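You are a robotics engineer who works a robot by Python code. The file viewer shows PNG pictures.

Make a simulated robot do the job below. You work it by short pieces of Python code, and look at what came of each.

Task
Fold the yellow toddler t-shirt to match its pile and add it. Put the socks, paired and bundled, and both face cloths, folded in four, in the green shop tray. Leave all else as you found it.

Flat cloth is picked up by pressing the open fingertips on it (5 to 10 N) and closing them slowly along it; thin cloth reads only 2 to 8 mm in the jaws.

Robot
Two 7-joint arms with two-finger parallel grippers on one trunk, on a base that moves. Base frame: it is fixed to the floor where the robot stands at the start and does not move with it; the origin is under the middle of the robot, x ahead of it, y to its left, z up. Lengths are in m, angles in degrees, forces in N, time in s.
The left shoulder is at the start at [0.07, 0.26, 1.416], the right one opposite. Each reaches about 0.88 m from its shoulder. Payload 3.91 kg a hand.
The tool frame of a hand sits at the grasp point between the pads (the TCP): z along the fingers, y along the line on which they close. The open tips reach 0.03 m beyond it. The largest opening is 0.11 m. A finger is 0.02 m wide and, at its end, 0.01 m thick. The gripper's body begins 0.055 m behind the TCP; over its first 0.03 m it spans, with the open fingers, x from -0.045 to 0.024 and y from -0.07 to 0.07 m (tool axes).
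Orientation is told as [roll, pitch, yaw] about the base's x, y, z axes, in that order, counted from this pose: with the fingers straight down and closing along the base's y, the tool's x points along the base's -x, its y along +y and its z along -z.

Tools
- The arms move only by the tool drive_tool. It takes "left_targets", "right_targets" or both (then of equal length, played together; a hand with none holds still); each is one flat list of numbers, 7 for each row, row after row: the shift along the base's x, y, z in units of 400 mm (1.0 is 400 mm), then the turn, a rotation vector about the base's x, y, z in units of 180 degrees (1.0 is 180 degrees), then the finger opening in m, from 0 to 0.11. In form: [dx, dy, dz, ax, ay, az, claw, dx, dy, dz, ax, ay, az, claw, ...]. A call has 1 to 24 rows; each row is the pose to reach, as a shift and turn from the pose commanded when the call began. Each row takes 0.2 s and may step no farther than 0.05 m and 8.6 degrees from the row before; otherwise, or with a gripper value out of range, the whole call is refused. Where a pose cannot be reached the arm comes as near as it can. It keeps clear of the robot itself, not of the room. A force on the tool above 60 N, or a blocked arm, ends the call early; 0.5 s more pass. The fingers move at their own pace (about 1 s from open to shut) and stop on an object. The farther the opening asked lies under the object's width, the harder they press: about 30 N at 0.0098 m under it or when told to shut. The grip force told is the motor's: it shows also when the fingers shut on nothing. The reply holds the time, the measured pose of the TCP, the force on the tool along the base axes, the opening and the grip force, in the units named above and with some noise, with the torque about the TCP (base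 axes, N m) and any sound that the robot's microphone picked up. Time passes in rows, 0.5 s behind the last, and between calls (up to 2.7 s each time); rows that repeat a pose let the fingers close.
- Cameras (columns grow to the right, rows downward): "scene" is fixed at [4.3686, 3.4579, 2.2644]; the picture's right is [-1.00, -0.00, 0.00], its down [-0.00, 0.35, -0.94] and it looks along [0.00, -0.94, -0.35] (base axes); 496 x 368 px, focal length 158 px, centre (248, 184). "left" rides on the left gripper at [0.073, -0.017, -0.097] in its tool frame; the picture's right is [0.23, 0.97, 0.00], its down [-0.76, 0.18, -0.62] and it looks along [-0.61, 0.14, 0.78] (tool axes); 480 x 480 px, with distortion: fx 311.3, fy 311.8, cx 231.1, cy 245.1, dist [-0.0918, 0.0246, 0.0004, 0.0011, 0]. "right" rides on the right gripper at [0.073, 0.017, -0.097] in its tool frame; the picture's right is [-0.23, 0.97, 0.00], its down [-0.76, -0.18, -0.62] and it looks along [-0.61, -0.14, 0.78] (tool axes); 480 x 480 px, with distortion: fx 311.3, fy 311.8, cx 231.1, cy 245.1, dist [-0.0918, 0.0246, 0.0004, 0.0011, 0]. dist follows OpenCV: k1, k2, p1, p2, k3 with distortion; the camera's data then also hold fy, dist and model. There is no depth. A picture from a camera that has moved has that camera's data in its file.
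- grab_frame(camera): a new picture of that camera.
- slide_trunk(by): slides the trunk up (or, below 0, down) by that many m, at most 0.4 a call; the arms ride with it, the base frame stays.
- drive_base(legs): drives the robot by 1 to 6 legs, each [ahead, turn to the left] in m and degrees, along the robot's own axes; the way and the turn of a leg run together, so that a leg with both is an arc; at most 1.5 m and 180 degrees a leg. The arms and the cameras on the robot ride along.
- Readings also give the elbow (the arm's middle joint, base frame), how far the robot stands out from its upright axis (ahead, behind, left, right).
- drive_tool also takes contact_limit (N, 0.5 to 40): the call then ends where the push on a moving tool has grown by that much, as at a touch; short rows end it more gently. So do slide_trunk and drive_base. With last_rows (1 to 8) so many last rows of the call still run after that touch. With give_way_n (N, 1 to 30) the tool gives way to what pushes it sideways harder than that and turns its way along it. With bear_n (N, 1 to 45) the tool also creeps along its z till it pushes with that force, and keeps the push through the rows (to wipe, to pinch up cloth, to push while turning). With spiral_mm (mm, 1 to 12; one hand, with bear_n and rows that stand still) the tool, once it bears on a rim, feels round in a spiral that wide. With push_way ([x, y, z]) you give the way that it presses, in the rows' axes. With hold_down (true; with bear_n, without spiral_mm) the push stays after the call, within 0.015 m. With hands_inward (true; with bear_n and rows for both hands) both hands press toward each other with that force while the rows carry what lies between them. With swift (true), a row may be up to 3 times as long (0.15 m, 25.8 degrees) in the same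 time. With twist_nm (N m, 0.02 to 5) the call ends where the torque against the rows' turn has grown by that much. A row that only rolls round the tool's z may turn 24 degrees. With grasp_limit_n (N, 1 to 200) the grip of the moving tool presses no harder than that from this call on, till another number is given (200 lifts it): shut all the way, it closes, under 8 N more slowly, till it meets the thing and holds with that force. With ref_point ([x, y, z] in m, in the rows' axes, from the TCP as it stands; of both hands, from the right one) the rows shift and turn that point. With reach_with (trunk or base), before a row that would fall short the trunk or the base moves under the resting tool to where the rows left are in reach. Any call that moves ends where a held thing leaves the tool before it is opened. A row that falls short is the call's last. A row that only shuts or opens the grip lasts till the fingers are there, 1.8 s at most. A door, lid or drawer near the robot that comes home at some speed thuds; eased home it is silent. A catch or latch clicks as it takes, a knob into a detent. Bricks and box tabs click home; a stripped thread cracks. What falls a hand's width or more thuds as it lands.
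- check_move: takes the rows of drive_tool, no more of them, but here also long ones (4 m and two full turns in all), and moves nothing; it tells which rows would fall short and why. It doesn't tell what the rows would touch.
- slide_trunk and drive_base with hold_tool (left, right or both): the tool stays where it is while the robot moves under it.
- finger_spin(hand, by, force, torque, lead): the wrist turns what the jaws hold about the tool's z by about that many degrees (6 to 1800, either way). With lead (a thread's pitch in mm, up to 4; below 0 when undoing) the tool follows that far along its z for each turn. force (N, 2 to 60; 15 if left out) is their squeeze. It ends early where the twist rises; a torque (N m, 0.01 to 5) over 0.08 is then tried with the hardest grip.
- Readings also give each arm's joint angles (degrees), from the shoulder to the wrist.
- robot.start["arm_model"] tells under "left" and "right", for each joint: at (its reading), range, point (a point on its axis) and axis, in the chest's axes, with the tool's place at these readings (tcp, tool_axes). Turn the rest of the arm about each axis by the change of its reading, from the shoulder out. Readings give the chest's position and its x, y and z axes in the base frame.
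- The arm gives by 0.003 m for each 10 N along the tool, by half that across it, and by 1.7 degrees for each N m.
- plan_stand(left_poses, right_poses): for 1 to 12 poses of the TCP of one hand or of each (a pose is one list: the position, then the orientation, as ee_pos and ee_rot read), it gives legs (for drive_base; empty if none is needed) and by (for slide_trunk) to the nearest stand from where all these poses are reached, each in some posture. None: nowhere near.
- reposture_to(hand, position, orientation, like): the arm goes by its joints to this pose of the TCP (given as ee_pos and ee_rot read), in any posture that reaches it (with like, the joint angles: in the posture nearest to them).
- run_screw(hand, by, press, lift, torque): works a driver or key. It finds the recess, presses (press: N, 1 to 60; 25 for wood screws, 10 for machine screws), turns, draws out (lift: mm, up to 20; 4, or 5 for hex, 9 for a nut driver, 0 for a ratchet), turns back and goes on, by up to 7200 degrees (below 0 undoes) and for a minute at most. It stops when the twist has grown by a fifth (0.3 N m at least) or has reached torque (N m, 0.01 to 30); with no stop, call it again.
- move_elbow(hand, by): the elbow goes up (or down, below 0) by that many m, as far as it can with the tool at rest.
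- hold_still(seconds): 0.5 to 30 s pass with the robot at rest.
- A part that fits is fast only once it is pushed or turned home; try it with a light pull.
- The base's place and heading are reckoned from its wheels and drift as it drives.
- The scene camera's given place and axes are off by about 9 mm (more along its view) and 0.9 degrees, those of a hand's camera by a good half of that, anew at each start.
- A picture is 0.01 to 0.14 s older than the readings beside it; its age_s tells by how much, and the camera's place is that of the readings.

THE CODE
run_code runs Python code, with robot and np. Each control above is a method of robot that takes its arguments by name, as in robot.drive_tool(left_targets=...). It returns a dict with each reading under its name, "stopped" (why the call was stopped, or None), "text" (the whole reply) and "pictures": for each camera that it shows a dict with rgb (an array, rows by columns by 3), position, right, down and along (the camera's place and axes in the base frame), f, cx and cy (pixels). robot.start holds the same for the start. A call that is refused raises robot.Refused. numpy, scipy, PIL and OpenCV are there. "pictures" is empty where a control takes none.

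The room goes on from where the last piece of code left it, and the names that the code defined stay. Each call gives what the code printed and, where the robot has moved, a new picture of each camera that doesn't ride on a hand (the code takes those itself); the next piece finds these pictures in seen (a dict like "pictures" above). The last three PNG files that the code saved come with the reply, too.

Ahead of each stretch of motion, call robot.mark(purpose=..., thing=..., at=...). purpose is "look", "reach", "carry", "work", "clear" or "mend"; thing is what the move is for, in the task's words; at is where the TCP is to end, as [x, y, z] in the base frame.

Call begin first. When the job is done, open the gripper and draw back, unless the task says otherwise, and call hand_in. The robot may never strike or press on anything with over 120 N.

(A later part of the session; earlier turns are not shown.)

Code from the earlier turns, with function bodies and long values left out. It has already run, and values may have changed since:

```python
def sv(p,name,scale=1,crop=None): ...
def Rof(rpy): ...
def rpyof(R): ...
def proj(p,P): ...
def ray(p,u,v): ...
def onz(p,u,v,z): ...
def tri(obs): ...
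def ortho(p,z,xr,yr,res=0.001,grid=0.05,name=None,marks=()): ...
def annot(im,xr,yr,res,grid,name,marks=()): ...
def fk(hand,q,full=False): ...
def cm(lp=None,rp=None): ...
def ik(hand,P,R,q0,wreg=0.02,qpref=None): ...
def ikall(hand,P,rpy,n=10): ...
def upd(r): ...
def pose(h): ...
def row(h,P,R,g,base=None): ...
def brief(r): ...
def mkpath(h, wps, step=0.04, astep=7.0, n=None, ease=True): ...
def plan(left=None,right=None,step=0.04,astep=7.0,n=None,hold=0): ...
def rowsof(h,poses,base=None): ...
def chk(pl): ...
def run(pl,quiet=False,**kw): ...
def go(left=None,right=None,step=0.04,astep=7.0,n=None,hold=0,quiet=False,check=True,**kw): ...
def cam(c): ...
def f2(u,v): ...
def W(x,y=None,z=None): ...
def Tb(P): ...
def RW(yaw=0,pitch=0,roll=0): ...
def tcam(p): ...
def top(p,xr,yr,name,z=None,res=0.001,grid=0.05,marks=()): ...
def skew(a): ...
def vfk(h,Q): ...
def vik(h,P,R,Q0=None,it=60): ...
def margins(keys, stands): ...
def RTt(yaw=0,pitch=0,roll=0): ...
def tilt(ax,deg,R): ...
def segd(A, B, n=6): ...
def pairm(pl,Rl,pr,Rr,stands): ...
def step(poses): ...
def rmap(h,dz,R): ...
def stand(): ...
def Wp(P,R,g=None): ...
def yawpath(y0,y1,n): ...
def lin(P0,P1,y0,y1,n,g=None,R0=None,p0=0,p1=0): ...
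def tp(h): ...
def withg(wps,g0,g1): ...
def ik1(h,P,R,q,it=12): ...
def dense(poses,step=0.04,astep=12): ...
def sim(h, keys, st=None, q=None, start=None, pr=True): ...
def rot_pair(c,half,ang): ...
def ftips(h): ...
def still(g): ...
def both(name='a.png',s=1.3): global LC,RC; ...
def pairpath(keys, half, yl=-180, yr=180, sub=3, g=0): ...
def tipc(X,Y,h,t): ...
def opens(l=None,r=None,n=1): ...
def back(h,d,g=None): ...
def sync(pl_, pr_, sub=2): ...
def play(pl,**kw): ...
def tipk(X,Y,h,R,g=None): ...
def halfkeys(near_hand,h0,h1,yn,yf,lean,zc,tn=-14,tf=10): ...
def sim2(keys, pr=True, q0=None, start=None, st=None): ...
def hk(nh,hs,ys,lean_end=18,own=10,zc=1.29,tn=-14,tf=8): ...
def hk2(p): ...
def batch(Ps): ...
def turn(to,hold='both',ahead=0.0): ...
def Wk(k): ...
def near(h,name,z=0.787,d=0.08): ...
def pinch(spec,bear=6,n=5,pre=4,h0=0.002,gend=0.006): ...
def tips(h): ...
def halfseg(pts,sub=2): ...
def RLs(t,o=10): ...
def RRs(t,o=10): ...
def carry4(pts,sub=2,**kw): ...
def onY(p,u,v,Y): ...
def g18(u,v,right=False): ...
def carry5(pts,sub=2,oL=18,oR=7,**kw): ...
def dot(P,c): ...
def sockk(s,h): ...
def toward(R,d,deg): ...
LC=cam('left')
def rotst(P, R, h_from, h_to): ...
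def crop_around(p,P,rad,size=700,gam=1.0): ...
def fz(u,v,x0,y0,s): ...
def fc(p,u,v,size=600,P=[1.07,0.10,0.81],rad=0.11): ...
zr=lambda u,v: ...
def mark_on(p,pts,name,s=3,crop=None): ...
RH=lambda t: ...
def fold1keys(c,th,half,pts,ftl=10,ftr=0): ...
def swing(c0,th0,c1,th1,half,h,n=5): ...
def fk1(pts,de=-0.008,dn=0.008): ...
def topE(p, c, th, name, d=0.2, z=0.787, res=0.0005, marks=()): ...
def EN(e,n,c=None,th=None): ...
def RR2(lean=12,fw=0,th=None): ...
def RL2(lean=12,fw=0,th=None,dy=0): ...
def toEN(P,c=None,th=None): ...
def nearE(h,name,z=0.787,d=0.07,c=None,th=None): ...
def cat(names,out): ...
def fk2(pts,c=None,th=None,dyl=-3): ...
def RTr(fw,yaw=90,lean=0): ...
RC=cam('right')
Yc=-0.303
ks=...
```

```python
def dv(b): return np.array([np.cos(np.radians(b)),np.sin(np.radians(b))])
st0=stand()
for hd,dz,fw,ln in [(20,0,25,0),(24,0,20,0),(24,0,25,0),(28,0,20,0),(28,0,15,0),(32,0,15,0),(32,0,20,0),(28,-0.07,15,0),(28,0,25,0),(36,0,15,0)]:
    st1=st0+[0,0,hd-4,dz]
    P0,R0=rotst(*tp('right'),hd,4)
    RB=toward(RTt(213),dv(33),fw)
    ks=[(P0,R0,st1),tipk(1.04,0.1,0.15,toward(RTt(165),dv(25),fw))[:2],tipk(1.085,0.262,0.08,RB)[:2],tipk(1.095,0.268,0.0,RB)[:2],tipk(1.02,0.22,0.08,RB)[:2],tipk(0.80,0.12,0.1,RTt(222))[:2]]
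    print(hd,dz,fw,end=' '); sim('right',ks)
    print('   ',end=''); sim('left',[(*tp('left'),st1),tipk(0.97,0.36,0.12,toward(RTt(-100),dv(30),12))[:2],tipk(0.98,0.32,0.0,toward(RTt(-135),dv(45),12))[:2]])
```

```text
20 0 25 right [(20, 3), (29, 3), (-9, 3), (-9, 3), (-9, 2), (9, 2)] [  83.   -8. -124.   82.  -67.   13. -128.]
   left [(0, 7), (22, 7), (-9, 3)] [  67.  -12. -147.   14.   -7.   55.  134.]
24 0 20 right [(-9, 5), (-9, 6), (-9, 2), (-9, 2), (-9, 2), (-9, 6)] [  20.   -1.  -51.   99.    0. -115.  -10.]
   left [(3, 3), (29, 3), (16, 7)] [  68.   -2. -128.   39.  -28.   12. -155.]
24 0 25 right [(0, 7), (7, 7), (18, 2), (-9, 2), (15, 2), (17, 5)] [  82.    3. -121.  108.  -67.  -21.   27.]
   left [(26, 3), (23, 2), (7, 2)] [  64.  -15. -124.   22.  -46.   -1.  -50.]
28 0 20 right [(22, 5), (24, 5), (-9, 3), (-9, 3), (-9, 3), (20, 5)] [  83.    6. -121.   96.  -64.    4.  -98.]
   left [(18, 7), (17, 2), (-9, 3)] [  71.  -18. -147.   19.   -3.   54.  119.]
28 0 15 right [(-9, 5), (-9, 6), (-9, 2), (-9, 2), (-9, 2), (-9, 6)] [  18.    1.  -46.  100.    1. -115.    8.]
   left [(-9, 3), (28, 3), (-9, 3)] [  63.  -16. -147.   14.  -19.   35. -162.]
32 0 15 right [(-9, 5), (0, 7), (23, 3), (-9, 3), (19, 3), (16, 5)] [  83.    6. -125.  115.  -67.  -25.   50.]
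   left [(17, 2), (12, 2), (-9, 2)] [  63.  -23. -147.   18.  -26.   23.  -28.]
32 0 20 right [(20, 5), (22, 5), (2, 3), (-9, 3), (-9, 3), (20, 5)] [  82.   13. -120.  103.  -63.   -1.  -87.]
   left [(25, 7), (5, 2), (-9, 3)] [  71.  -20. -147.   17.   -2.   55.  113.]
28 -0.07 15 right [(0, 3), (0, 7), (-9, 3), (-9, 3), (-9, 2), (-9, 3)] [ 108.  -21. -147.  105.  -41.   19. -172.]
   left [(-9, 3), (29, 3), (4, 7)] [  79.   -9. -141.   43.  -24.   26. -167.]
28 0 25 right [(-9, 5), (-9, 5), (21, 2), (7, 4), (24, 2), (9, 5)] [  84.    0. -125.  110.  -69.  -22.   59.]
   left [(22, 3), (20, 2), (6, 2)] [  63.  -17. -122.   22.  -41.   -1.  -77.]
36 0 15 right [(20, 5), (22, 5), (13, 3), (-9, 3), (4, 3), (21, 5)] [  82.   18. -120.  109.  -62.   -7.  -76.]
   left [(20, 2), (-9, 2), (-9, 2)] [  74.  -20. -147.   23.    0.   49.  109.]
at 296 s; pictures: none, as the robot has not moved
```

```python
for hd,dz,fw in [(24,0,30),(24,-0.07,25),(24,-0.07,30),(28,-0.07,20),(28,-0.07,25),(32,-0.07,20),(32,-0.07,25),(32,0,25),(28,0,30),(36,-0.07,20),(28,-0.12,22)]:
    st1=st0+[0,0,hd-4,dz]
    P0,R0=rotst(*tp('right'),hd,4); P0=P0+[0,0,dz]
    RB=toward(RTt(213),dv(33),fw)
    ks=[tipk(1.04,0.1,0.15,toward(RTt(165),dv(25),fw))[:2],tipk(1.085,0.262,0.08,RB)[:2],tipk(1.097,0.268,0.0,RB)[:2],tipk(1.02,0.22,0.08,RB)[:2],tipk(0.78,0.1,0.1,RTt(222))[:2]]
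    print(hd,dz,fw,end=' '); sim('right',ks,st=st1,start=(P0,R0))
    P0,R0=rotst(*tp('left'),hd,4); P0=P0+[0,0,dz]
    print('   ',end=''); sim('left',[tipk(0.92,0.38,0.12,toward(RTt(-90),dv(30),15))[:2],tipk(0.96,0.30,0.0,toward(RTt(-135),dv(45),18))[:2]],st=st1,start=(P0,R0))
```

```text
24 0 30 right [(10, 7), (-9, 2), (-9, 2), (-9, 2), (-9, 3)] [  94.  -19. -145.   97.  -48.   13. -172.]
   left [(-9, 7), (-9, 3)] [  66.  -11. -147.   17.   -3.   58.  172.]
24 -0.07 25 right [(-9, 2), (-9, 2), (-9, 2), (-9, 2), (-9, 2)] [ 128.  -23. -147.  105.  -15.   35. -172.]
   left [(11, 3), (26, 3)] [  73.   11. -120.   57.  -21.   20. -142.]
24 -0.07 30 right [(5, 5), (6, 5), (18, 2), (24, 2), (-9, 6)] [   8.    8.  -47.  131.  -30. -115. -113.]
   left [(10, 5), (25, 3)] [  73.   13. -119.   78.  -20.  -24.  -58.]
28 -0.07 20 right [(10, 5), (27, 3), (31, 2), (36, 3), (12, 4)] [  88.   17. -119.  132.  -62.  -31.  -69.]
   left [(14, 5), (10, 2)] [  76.  -13. -121.   49.  -54.  -10.   39.]
28 -0.07 25 right [(25, 3), (-9, 3), (-9, 3), (-9, 3), (0, 7)] [  97.    2. -127.  113.  -59.    6. -158.]
   left [(-9, 5), (-9, 3)] [  73.  -22. -147.   16.  -21.   60.  148.]
32 -0.07 20 right [(-9, 3), (-9, 2), (-9, 2), (-9, 2), (-9, 2)] [ 112.  -23. -147.  115.  -39.   13. -172.]
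   left [(10, 3), (19, 2)] [  73.   -3. -124.   44.  -23.   26. -146.]
32 -0.07 25 right [(0, 5), (8, 5), (23, 3), (27, 5), (-9, 6)] [  -3.    5.  -30.  137.  -35. -115. -124.]
   left [(11, 5), (22, 2)] [  73.   -0. -120.   68.  -26.  -25.  -45.]
32 0 25 right [(12, 5), (30, 3), (28, 7), (30, 7), (22, 4)] [  75.   26. -114.  121.  -59.  -29. -102.]
   left [(11, 7), (-9, 2)] [  67.  -23. -147.   14.   -9.   46.  106.]
28 0 30 right [(9, 7), (-9, 3), (-9, 3), (-9, 3), (-9, 3)] [  94.  -12. -144.  101.  -46.   11. -172.]
   left [(-9, 7), (-9, 3)] [  67.  -15. -147.   17.   -3.   57.  172.]
36 -0.07 20 right [(-9, 3), (-9, 2), (-9, 2), (-9, 2), (-9, 2)] [ 111.  -23. -147.  119.  -43.    8. -172.]
   left [(13, 3), (21, 2)] [  70.   -2. -119.   52.  -17.   10. -123.]
28 -0.12 22 right [(0, 5), (15, 5), (27, 3), (33, 5), (0, 4)] [ 103.   -8. -133.  144.  -68.  -44.   27.]
   left [(11, 5), (21, 2)] [  81.   -1. -120.   76.  -44.  -29.   -9.]
at 296 s; pictures: none, as the robot has not moved
```

```python
import types, dis
used={}
def names(co):
    s={i.argval for i in dis.get_instructions(co) if i.opname=='LOAD_GLOBAL'}
    for c in co.co_consts:
        if isinstance(c,types.CodeType): s|=names(c)
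    return s
G=globals()
for n_,f_ in list(G.items()):
    if isinstance(f_,types.FunctionType):
        for g_ in names(f_.__code__):
            if g_ in G and not callable(G[g_]) and not isinstance(G[g_],types.ModuleType): used.setdefault(g_,[]).append(n_)
for g_,v_ in used.items(): print(g_,v_[:8])
```

```text
R0 ['Rof', 'rpyof']
AM ['fk', 'vfk']
LIM ['ik', 'ikall', 'vik', 'ik1']
rng ['ikall']
ST ['upd', 'pose', 'stand', 'sim', 'ftips', 'sim2']
GAP ['mkpath', 'run', 'opens', 'pinch', 'sync']
robot ['chk', 'run', 'cam', 'opens', 'pinch', 'turn']
RT ['W', 'Tb', 'RW', 'Wp', 'tp']
ZT ['top', 'tipc', 'tipk', 'tips', 'toEN']
AX ['vfk']
stands ['step']
xs ['rmap']
ys ['rmap']
D ['dot']
k ['dot']
x0 ['dot']
y0 ['dot']
S1 ['dot']
TH ['stand']
RC ['both', 'near', 'nearE']
LC ['both', 'near', 'nearE']
Y_ ['pairpath', 'halfkeys', 'hk', 'hk2', 'RLs', 'RRs']
st0 ['halfkeys', 'hk', 'hk2']
X_ ['halfkeys', 'hk', 'hk2', 'halfseg', 'RLs', 'RRs']
RN ['halfseg']
RF ['halfseg']
THP ['fk1', 'EN', 'RL2', 'RR2', 'toEN', 'nearE']
HALF ['fk1']
CP ['fk1', 'EN', 'toEN']
eP ['fk1']
nP ['fk1']
at 296 s; pictures: none, as the robot has not moved
```

```python
R0=np.diag([-1.,1.,-1.])
print(np.round(tp('right')[1],3)); print(np.round(RTr(18),3)); print(tips('right'),tips('left'))
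for hd,dz,fw in [(20,-0.07,30),(24,0,30),(24,-0.07,25),(24,-0.07,30),(28,-0.07,20),(28,-0.07,25),(32,-0.07,20),(32,0,25),(28,0,25),(28,0,30),(36,-0.07,20)]:
    st1=st0+[0,0,hd-4,dz]
    Ps,Rs=rotst(*tp('right'),hd,4); Ps=Ps+[0,0,dz]
    RB=toward(RTt(213),dv(33),fw)
    ks=[tipk(1.04,0.1,0.15,toward(RTt(165),dv(25),fw))[:2],tipk(1.085,0.262,0.08,RB)[:2],tipk(1.097,0.268,0.0,RB)[:2],tipk(1.02,0.22,0.08,RB)[:2],tipk(0.78,0.1,0.1,RTt(222))[:2]]
    print(hd,dz,fw,end=' '); sim('right',ks,st=st1,start=(Ps,Rs))
    Ps,Rs=rotst(*tp('left'),hd,4); Ps=Ps+[0,0,dz]
    print('   ',end=''); sim('left',[tipk(0.92,0.38,0.12,toward(RTt(-90),dv(30),15))[:2],tipk(0.96,0.30,0.0,toward(RTt(-135),dv(45),18))[:2]],st=st1,start=(Ps,Rs))
```

```text
[[-0.002 -0.95   0.312]
 [-1.    -0.001 -0.007]
 [ 0.007 -0.312 -0.95 ]]
[[-0.    -0.951  0.309]
 [-1.     0.     0.   ]
 [-0.    -0.309 -0.951]]
[ 1.0007 -0.3312  0.1397] [0.9599 0.3892 0.1701]
20 -0.07 30 right [(26, 5), (19, 2), (8, 2), (19, 2), (17, 5)] [  92.    3. -118.  116.  -63.  -10.   -1.]
   left [(24, 5), (17, 2)] [  78.   -5. -123.   58.  -58.  -12.    4.]
24 0 30 right [(32, 5), (22, 2), (-9, 3), (17, 2), (19, 5)] [  81.    8. -119.  111.  -64.  -19.   -6.]
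   left [(27, 5), (5, 2)] [  65.  -17. -124.   27.  -52.   -8.  -15.]
24 -0.07 25 right [(25, 5), (22, 2), (13, 2), (22, 2), (18, 5)] [  93.    6. -120.  120.  -63.  -12.    2.]
   left [(24, 5), (11, 2)] [  77.  -11. -123.   50.  -58.  -10.   -2.]
24 -0.07 30 right [(25, 5), (26, 2), (20, 2), (26, 2), (17, 5)] [  93.    6. -120.  120.  -63.  -12.    2.]
   left [(24, 5), (11, 2)] [  77.  -11. -123.   50.  -58.  -10.   -2.]
28 -0.07 20 right [(23, 5), (26, 5), (17, 2), (24, 5), (19, 5)] [  93.   10. -121.  124.  -63.  -14.    6.]
   left [(24, 5), (5, 2)] [  75.  -18. -123.   40.  -58.   -7.   -8.]
28 -0.07 25 right [(24, 5), (27, 5), (23, 2), (26, 5), (19, 5)] [  93.   10. -121.  124.  -63.  -14.    6.]
   left [(24, 5), (5, 2)] [  75.  -18. -123.   40.  -58.   -7.   -8.]
32 -0.07 20 right [(22, 5), (25, 5), (27, 2), (24, 5), (16, 4)] [  93.   13. -122.  128.  -63.  -16.    9.]
   left [(21, 2), (-9, 2)] [  71.  -23. -125.   26.  -57.   -2.  -16.]
32 0 25 right [(29, 5), (31, 3), (23, 2), (32, 2), (18, 5)] [  80.   15. -121.  118.  -64.  -23.    0.]
   left [(19, 2), (-9, 2)] [  62.  -23. -147.   16.  -32.   28.   19.]
28 0 25 right [(30, 5), (26, 2), (-9, 3), (21, 3), (19, 5)] [  81.   11. -120.  115.  -64.  -21.   -3.]
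   left [(25, 2), (-9, 2)] [  62.  -23. -147.   15.  -44.   17.    0.]
28 0 30 right [(32, 5), (29, 2), (17, 2), (28, 2), (17, 5)] [  80.   11. -119.  115.  -65.  -21.   -3.]
   left [(25, 2), (-9, 2)] [  62.  -23. -147.   15.  -44.   17.    0.]
36 -0.07 20 right [(21, 5), (24, 5), (30, 3), (24, 5), (12, 4)] [  93.   17. -123.  131.  -63.  -19.   13.]
   left [(15, 2), (-9, 2)] [  69.  -23. -128.   17.  -58.    1.  -20.]
at 296 s; pictures: none, as the robot has not moved
```

```python
sc=cam('scene'); sv(sc,'z1.png',8,crop=(360,150,496,250))
for hd,fw in [(28,30),(30,28),(30,30)]:
    st1=st0+[0,0,hd-4,0]
    Ps,Rs=rotst(*tp('right'),hd,4)
    RB=toward(RTt(215),dv(35),fw)
    ks=[tipk(1.06,0.1,0.13,toward(RTt(165),dv(25),fw))[:2],tipk(1.075,0.255,0.07,RB)[:2],tipk(1.10,0.283,0.005,RB)[:2],tipk(1.02,0.22,0.08,RB)[:2],tipk(0.85,0.12,0.09,toward(RTt(215),dv(35),10))[:2],tipk(0.80,0.04,0.09,toward(RTt(215),dv(35),5))[:2],(*tipk(0.80,0.04,0.09,toward(RTt(215),dv(35),5))[:2],st0+[0,0,4,0])]
    print(hd,fw,end=' '); sim('right',ks,st=st1,start=(Ps,Rs))
for hd in(4,8,12):
  for A_ in[(0.98,0.26),(1.03,0.30)]:
    st1=st0+[0,0,hd-4,0]; Ps,Rs=rotst(*tp('left'),hd,4)
    print(hd,A_,end=' '); sim('left',[tipk(A_[0]-0.03,A_[1]+0.02,0.1,toward(RTt(-100),dv(30),15))[:2],tipk(*A_,0.0,toward(RTt(-135),dv(45),22))[:2]],st=st1,start=(Ps,Rs))
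```

```text
28 30 right [(32, 3), (31, 2), (-9, 3), (24, 2), (18, 5), (19, 5), (21, 5)] [  80.    2. -120.  106.  -62.  -22.  -16.]
30 28 right [(32, 3), (31, 3), (9, 4), (29, 2), (16, 5), (18, 5), (20, 5)] [  80.    2. -120.  106.  -62.  -22.  -16.]
30 30 right [(32, 3), (32, 3), (19, 4), (29, 2), (17, 5), (19, 5), (21, 5)] [  80.    2. -120.  106.  -62.  -22.  -16.]
4 (0.98, 0.26) left [(25, 5), (25, 3)] [  70.    7. -122.   62.  -55.  -24.   12.]
4 (1.03, 0.3) left [(27, 3), (25, 3)] [  69.    6. -121.   47.  -51.  -16.   -1.]
8 (0.98, 0.26) left [(25, 5), (24, 2)] [  69.    1. -122.   55.  -55.  -22.    7.]
8 (1.03, 0.3) left [(27, 3), (22, 2)] [  68.   -1. -122.   37.  -51.  -12.   -6.]
12 (0.98, 0.26) left [(25, 5), (18, 2)] [  68.   -4. -122.   48.  -55.  -20.    2.]
12 (1.03, 0.3) left [(26, 3), (11, 2)] [  64.  -11. -126.   18.  -50.   -4.  -13.]
at 296 s; pictures: z1.png
```

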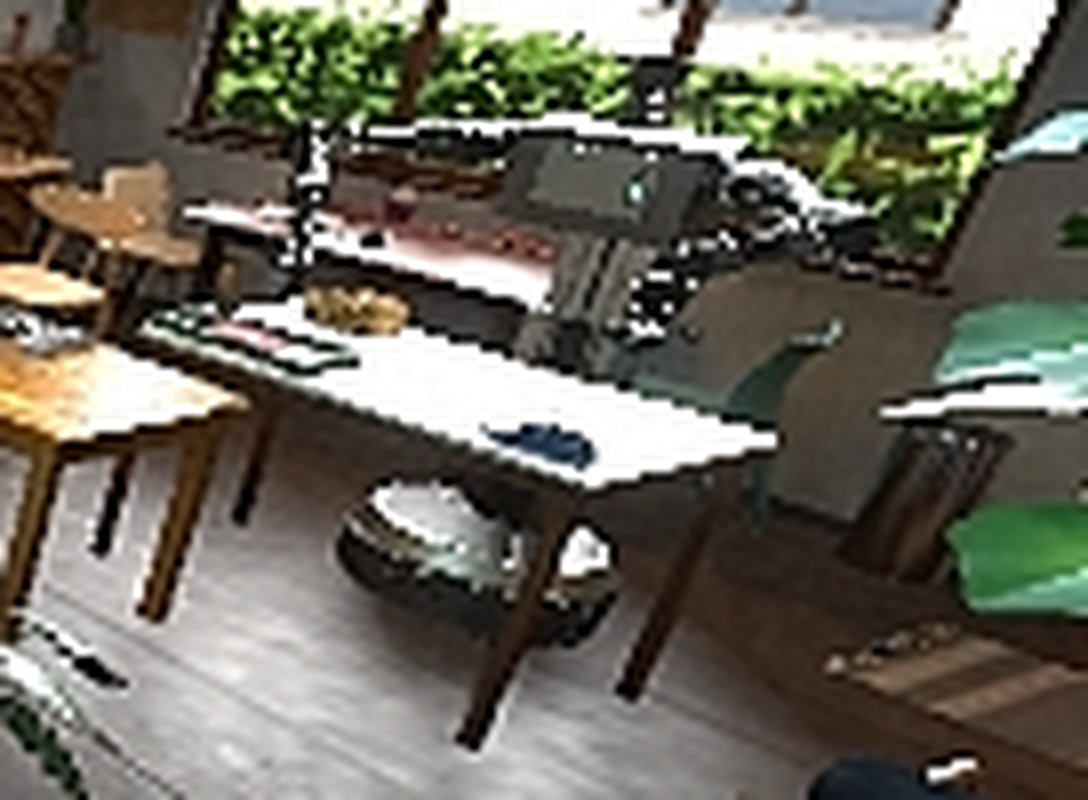

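```python
RB=toward(RTt(215),dv(35),29)
robot.mark(purpose='reach',thing='blue face cloth (right far corner)',at=[float(x) for x in W(tipk(1.10,0.28,0.005,RB)[0])])
turn(32,hold=None)
print(tips('right'),tips('left'))
ks=[tipk(1.065,0.12,0.125,toward(RTt(168),dv(25),26),0.036),tipk(1.075,0.25,0.075,RB,0.036)]
sim('right',[k[:2] for k in ks]+[tipk(1.10,0.283,0.005,RB)[:2]])
go(None,[Wk(k) for k in ks])
both('s1.png',1.8)
top(RC,(1.0,1.22),(0.18,0.42),'t1.png',z=0.786,res=0.0003,grid=0.02,marks=ftips('right'))
```

```text
turn None [4.050e-01 2.800e-02 3.190e+01 1.354e+00] [0.716 0.604 0.98 ] [ 1.09  -0.012  0.95 ] [  91.   42. -118.   96.  -54.  -12.   87.] [  85.   50. -115.   95.  -49.  -19.   45.]
[ 1.0983 -0.0079  0.14  ] [0.7223 0.6076 0.1701]
right [(32, 3), (30, 3), (24, 2)] [  64.    1. -112.   28.  -31.   -9.  -60.]
t=301.3 stop=None
 left p=[0.5222, 0.7776, 0.9806] r=[11.1, -8.7, -8.6] F=[0.6, -0.2, 0.0] gap=0.0331 gf=0.0 q=[91, 42, -118, 96, -54, -12, 87]
 right p=[0.9555, 0.5248, 0.8818] r=[0.2, 28.9, -128.7] F=[-0.1, -0.5, 0.4] gap=0.0366 gf=0.0 q=[79, 13, -124, 67, -35, -20, -38] 
 right joints allow a turn about the tool's z of: [360.0, -150.0]
at 301 s; pictures: scene, s1.png, t1.png
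```

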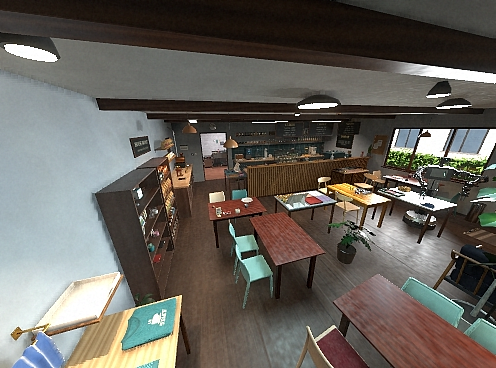

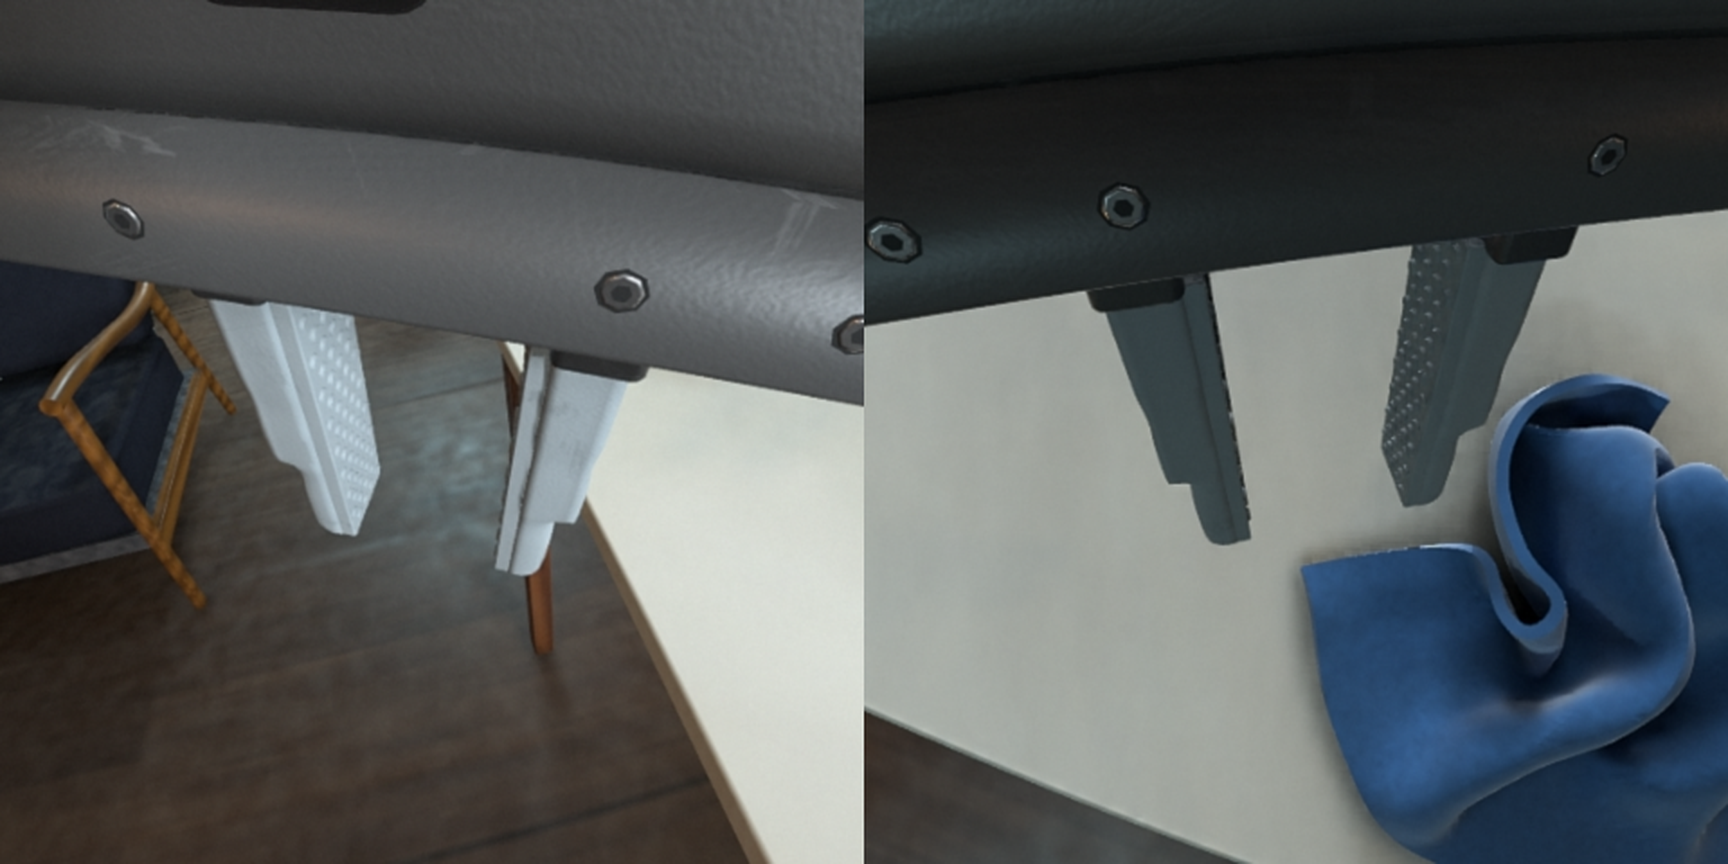

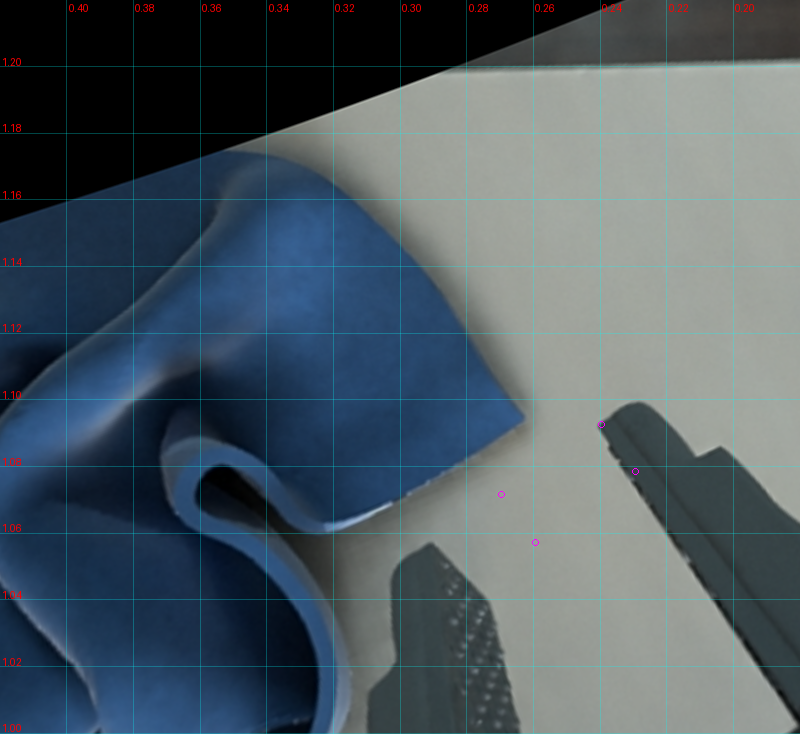

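```python
RB=toward(RTt(213),dv(33),28)
Bp=np.array([1.094,0.2625])+0.018*dv(33)+0.0075*dv(123)
sim('right',[tipk(*Bp,0.03,RB)[:2],tipk(*Bp,0.005,RB)[:2],tipk(*(Bp+0.015*dv(123)),0.005,RB)[:2]])
r=pinch({'right':(Bp,RB,dv(123))},bear=6,n=5,pre=3,h0=0.002,gend=0.006)
both('s1.png',1.8); print(tips('right'))
```

```text
right [(26, 2), (22, 4), (17, 4)] [  63.   -4. -115.   20.  -33.   -5.  -57.]
t=305.5 stop=None
 left p=[0.5217, 0.7771, 0.9808] r=[11.1, -8.7, -8.6] F=[0.4, -0.2, 0.0] gap=0.0331 gf=0.1 q=[91, 42, -118, 96, -54, -12, 87]
 right p=[0.9669, 0.573, 0.8135] r=[-0.3, 28.3, -131.1] F=[0.5, -1.7, 6.2] gap=0.0039 gf=25.0 q=[64, -5, -124, 20, -31, -1, -49] 
 right joints allow a turn about the tool's z of: [360.0, -140.0]
[1.0992 0.2921 0.0061]
at 306 s; pictures: scene, s1.png
```

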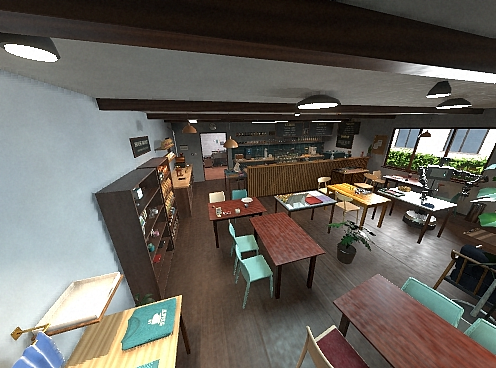

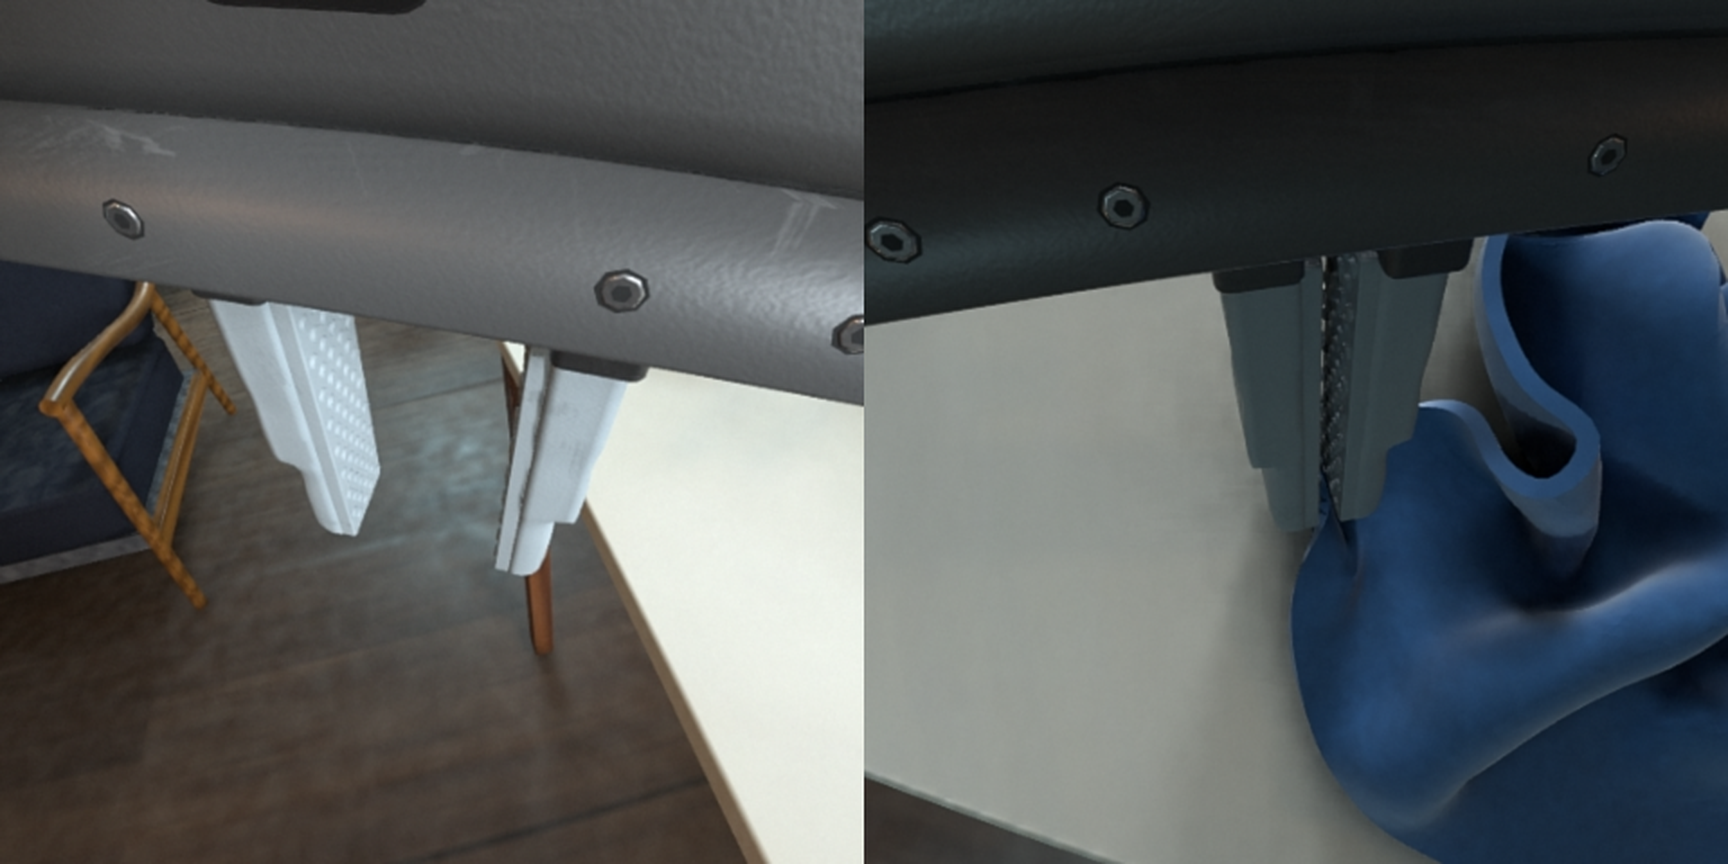

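```python
ks=[tipk(1.075,0.268,0.04,RB,0),tipk(1.0,0.205,0.07,toward(RTt(216),dv(36),24),0),tipk(0.90,0.125,0.07,toward(RTt(218),dv(38),20),0)]
robot.mark(purpose='work',thing='blue face cloth (draw it near, spread the edge)',at=[float(x) for x in W(tipk(0.81,0.05,0.07,RB)[0])])
go(None,[Wk(k) for k in ks],step=0.028)
both('s1.png',1.8)
```

```text
t=308.3 stop=None
 left p=[0.5221, 0.7778, 0.9803] r=[11.1, -8.6, -8.6] F=[0.7, -0.2, -0.4] gap=0.0331 gf=0.0 q=[91, 42, -118, 96, -54, -12, 87]
 right p=[0.8233, 0.3601, 0.8774] r=[0.1, 19.7, -126.2] F=[-0.3, 0.1, 0.4] gap=0.0039 gf=25.0 q=[75, 25, -119, 108, -52, -42, -20] 
 right joints allow a turn about the tool's z of: [210.0, -160.0]
at 309 s; pictures: scene, s1.png
```

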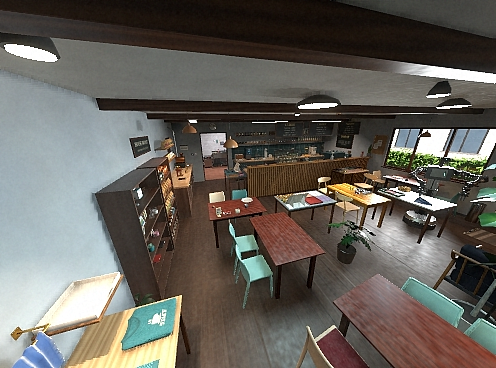

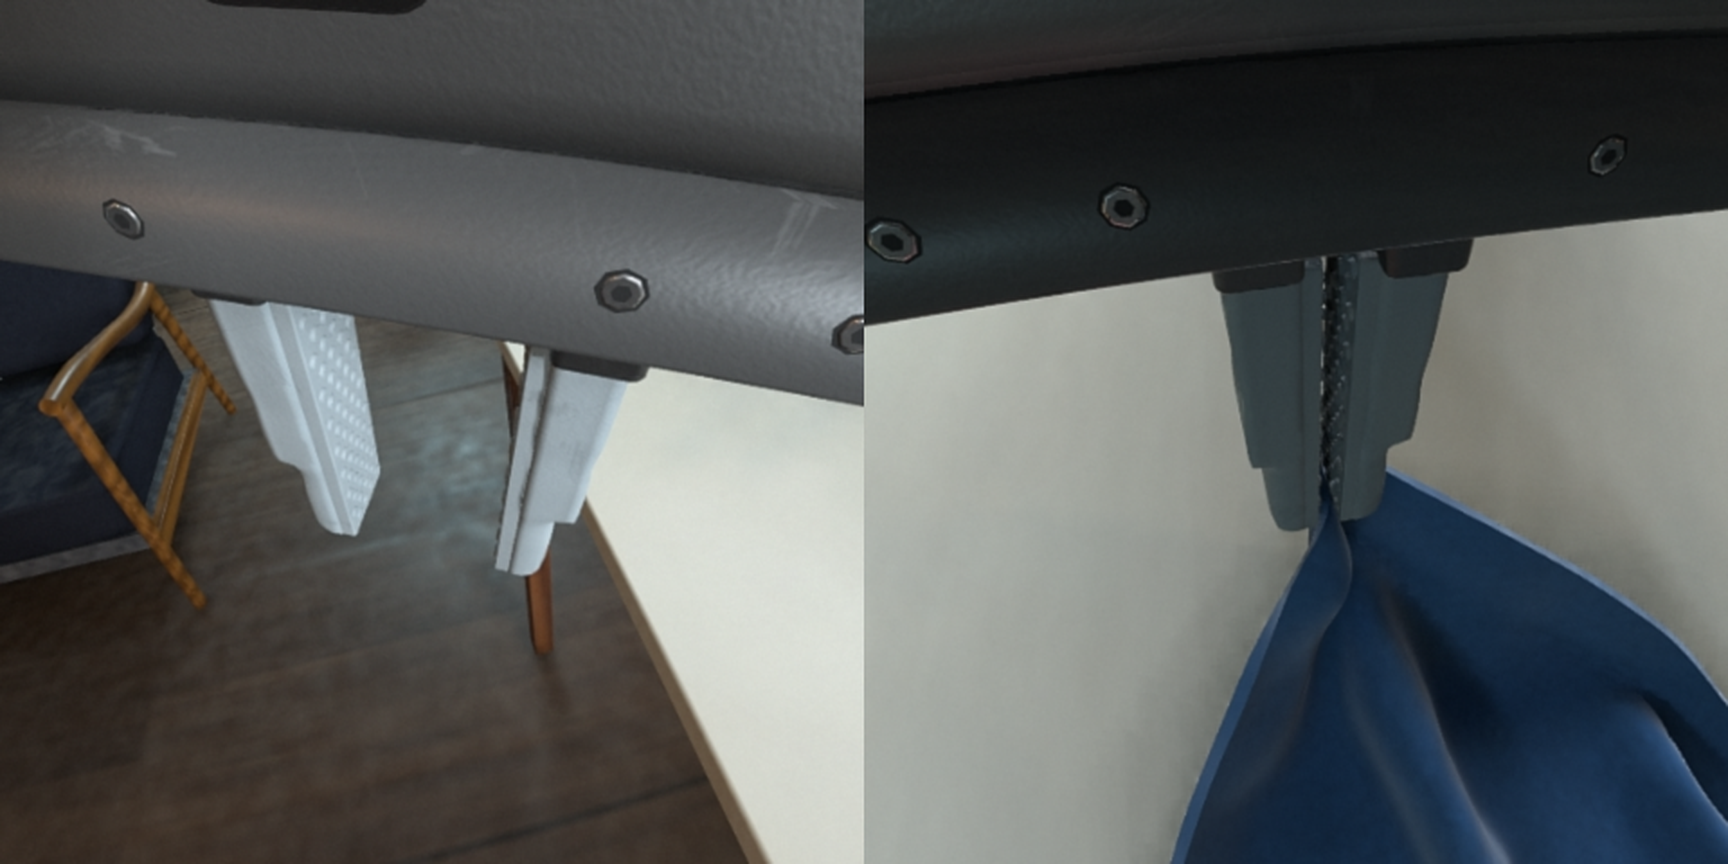

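```python
ks=[tipk(0.815,0.05,0.07,toward(RTt(218),dv(38),12),0)]
sim('right',[ks[0][:2],(*ks[0][:2],stand()+[0,0,-27,0])])
go(None,[Wk(k) for k in ks],step=0.03,quiet=True)
robot.mark(purpose='reach',thing='blue face cloth (second corner)',at=[float(x) for x in W([1.0,0.24,0.81])])
turn(5,hold='right')
both('s1.png',1.8); print(tips('left'),tips('right'))
top(LC,(0.75,1.2),(0.0,0.45),'t1.png',z=0.786,res=0.0005,grid=0.025)
```

```text
right [(21, 4), (22, 5)] [  74.    3. -117.  101.  -60.  -31.  -28.]
turn None [0.402 0.026 5.1   1.354] [0.945 0.401 0.98 ] [0.811 0.046 0.88 ] [  91.   42. -116.   95.  -55.  -12.   86.] [  74.    2. -117.  101.  -60.  -31.  -28.]
[0.9526 0.401  0.1703] [0.8157 0.0497 0.0696]
at 315 s; pictures: scene, s1.png, t1.png
```

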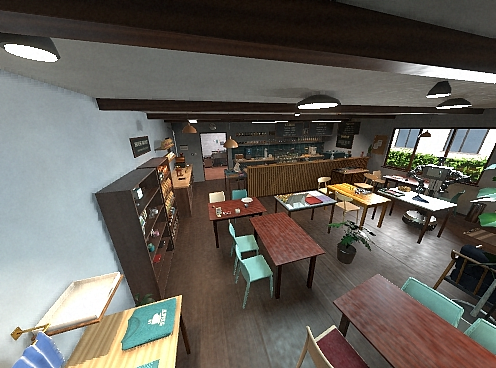

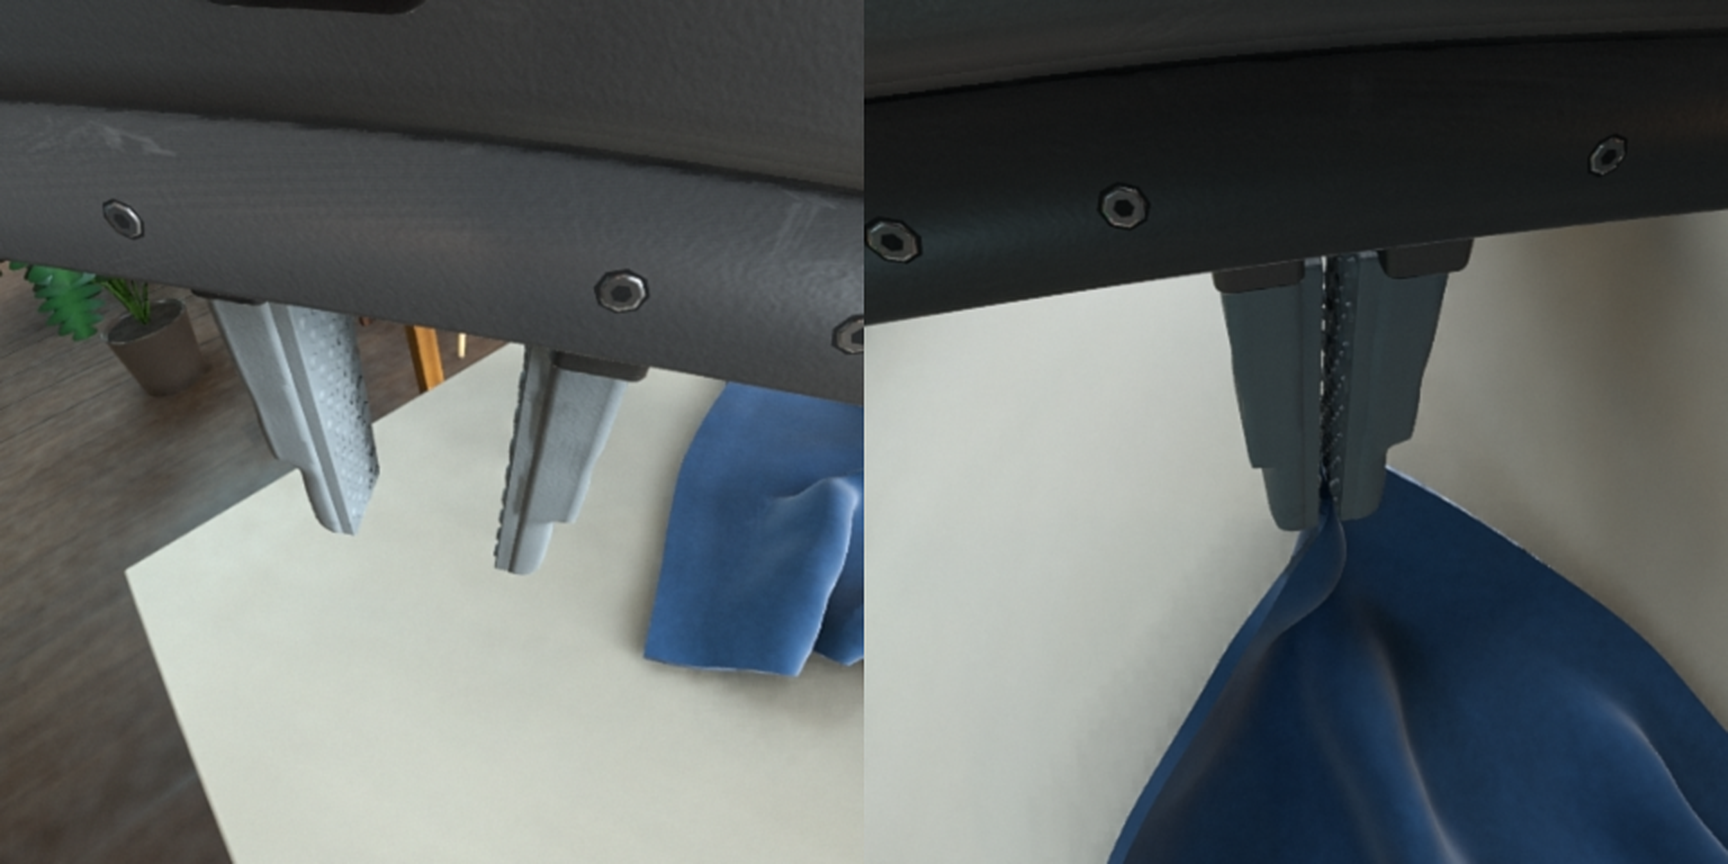

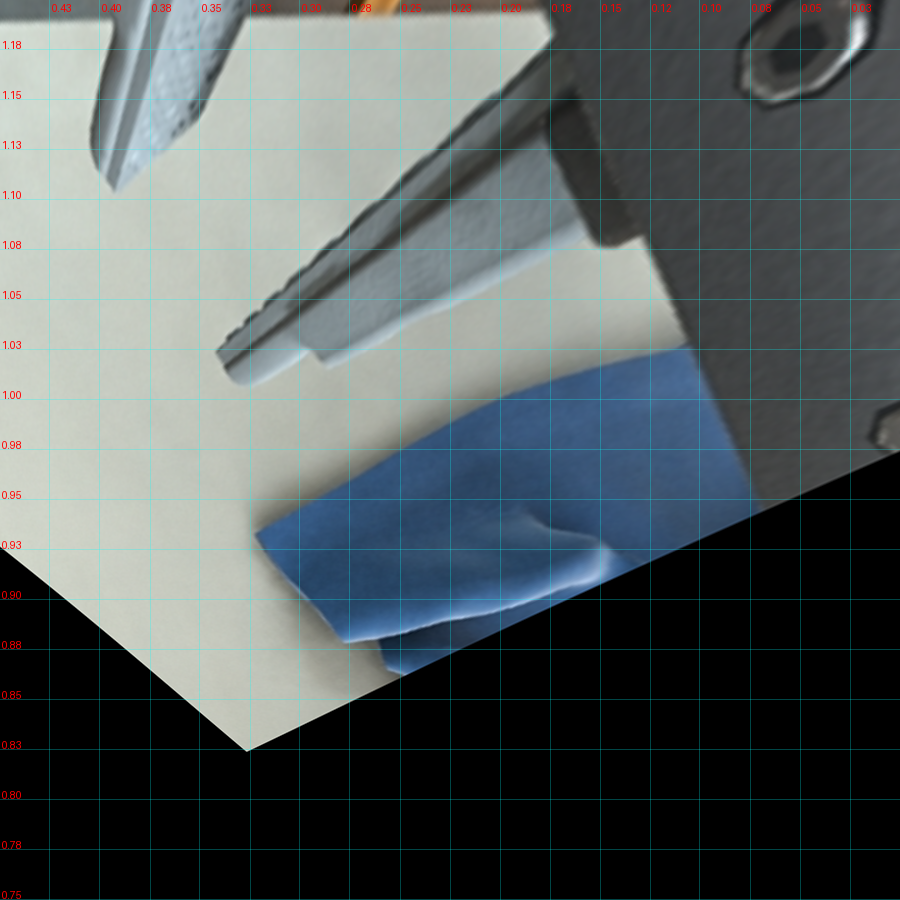

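```python
top(RC,(0.75,1.0),(-0.05,0.3),'t1.png',z=0.80,res=0.0005,grid=0.025)
for A_,fw,ln in[((1.03,0.06),28,0),((1.03,0.06),28,8),((0.96,0.05),20,0),((0.96,0.05),20,8),((0.96,0.05),28,0),((0.99,0.07),25,0),((0.93,0.06),15,0)]:
    print(A_,fw,ln,end=' '); sim('left',[tipk(A_[0]-0.01,A_[1]+0.08,0.12,toward(RTt(-130),dv(0),20))[:2],tipk(*A_,0.005,toward(toward(RTt(-177),dv(3),fw),dv(-87),ln))[:2]])
sim('right',[tipk(0.74,0.04,0.07,toward(RTt(200),dv(20),10))[:2]])
```

```text
(1.03, 0.06) 28 0 left [(26, 2), (10, 2)] [  65.  -13. -120.   41.  -40.  -23.  -35.]
(1.03, 0.06) 28 8 left [(26, 2), (16, 2)] [  66.   -7. -120.   49.  -33.  -22.  -33.]
(0.96, 0.05) 20 0 left [(27, 5), (12, 2)] [  67.  -10. -119.   56.  -49.  -24.  -24.]
(0.96, 0.05) 20 8 left [(27, 5), (19, 2)] [  68.   -4. -119.   63.  -40.  -24.  -25.]
(0.96, 0.05) 28 0 left [(27, 5), (14, 2)] [  66.   -8. -120.   62.  -46.  -36.  -22.]
(0.99, 0.07) 25 0 left [(29, 5), (15, 2)] [  67.   -8. -120.   55.  -44.  -27.  -28.]
(0.93, 0.06) 15 0 left [(25, 5), (15, 2)] [  68.   -8. -120.   62.  -52.  -21.  -20.]
right [(14, 5)] [  73.   -5. -121.  109.  -69.  -35.   10.]
at 315 s; pictures: t1.png
```

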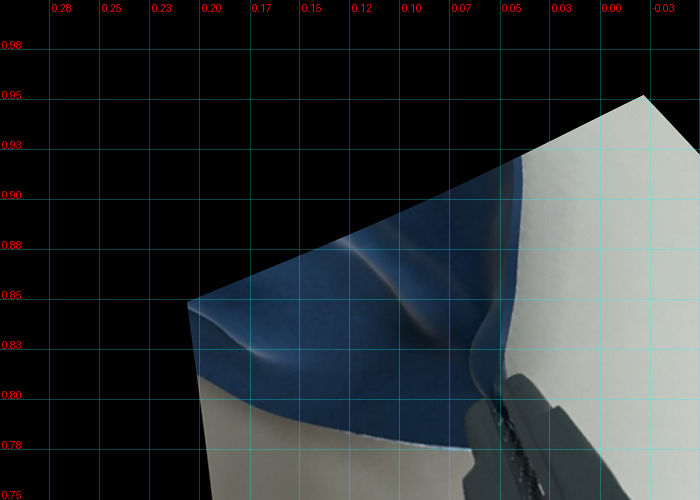

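```python
k1=tipk(1.015,0.115,0.10,toward(RTt(-150),dv(3),24),0.034)
robot.mark(purpose='reach',thing='blue face cloth (second corner)',at=[float(x) for x in W([1.01,0.06,0.81])])
go([Wk(tipk(0.99,0.26,0.15,toward(RTt(-100),dv(0),20),0.034)),Wk(k1)],None,quiet=True)
both('s1.png',1.8); print(tips('left'),tips('right'))
top(LC,(0.85,1.12),(-0.05,0.25),'t1.png',z=0.786,res=0.0004,grid=0.02,marks=ftips('left'))
```

```text
[1.0147 0.1145 0.1002] [0.8155 0.0497 0.0696]
at 318 s; pictures: scene, s1.png, t1.png
```

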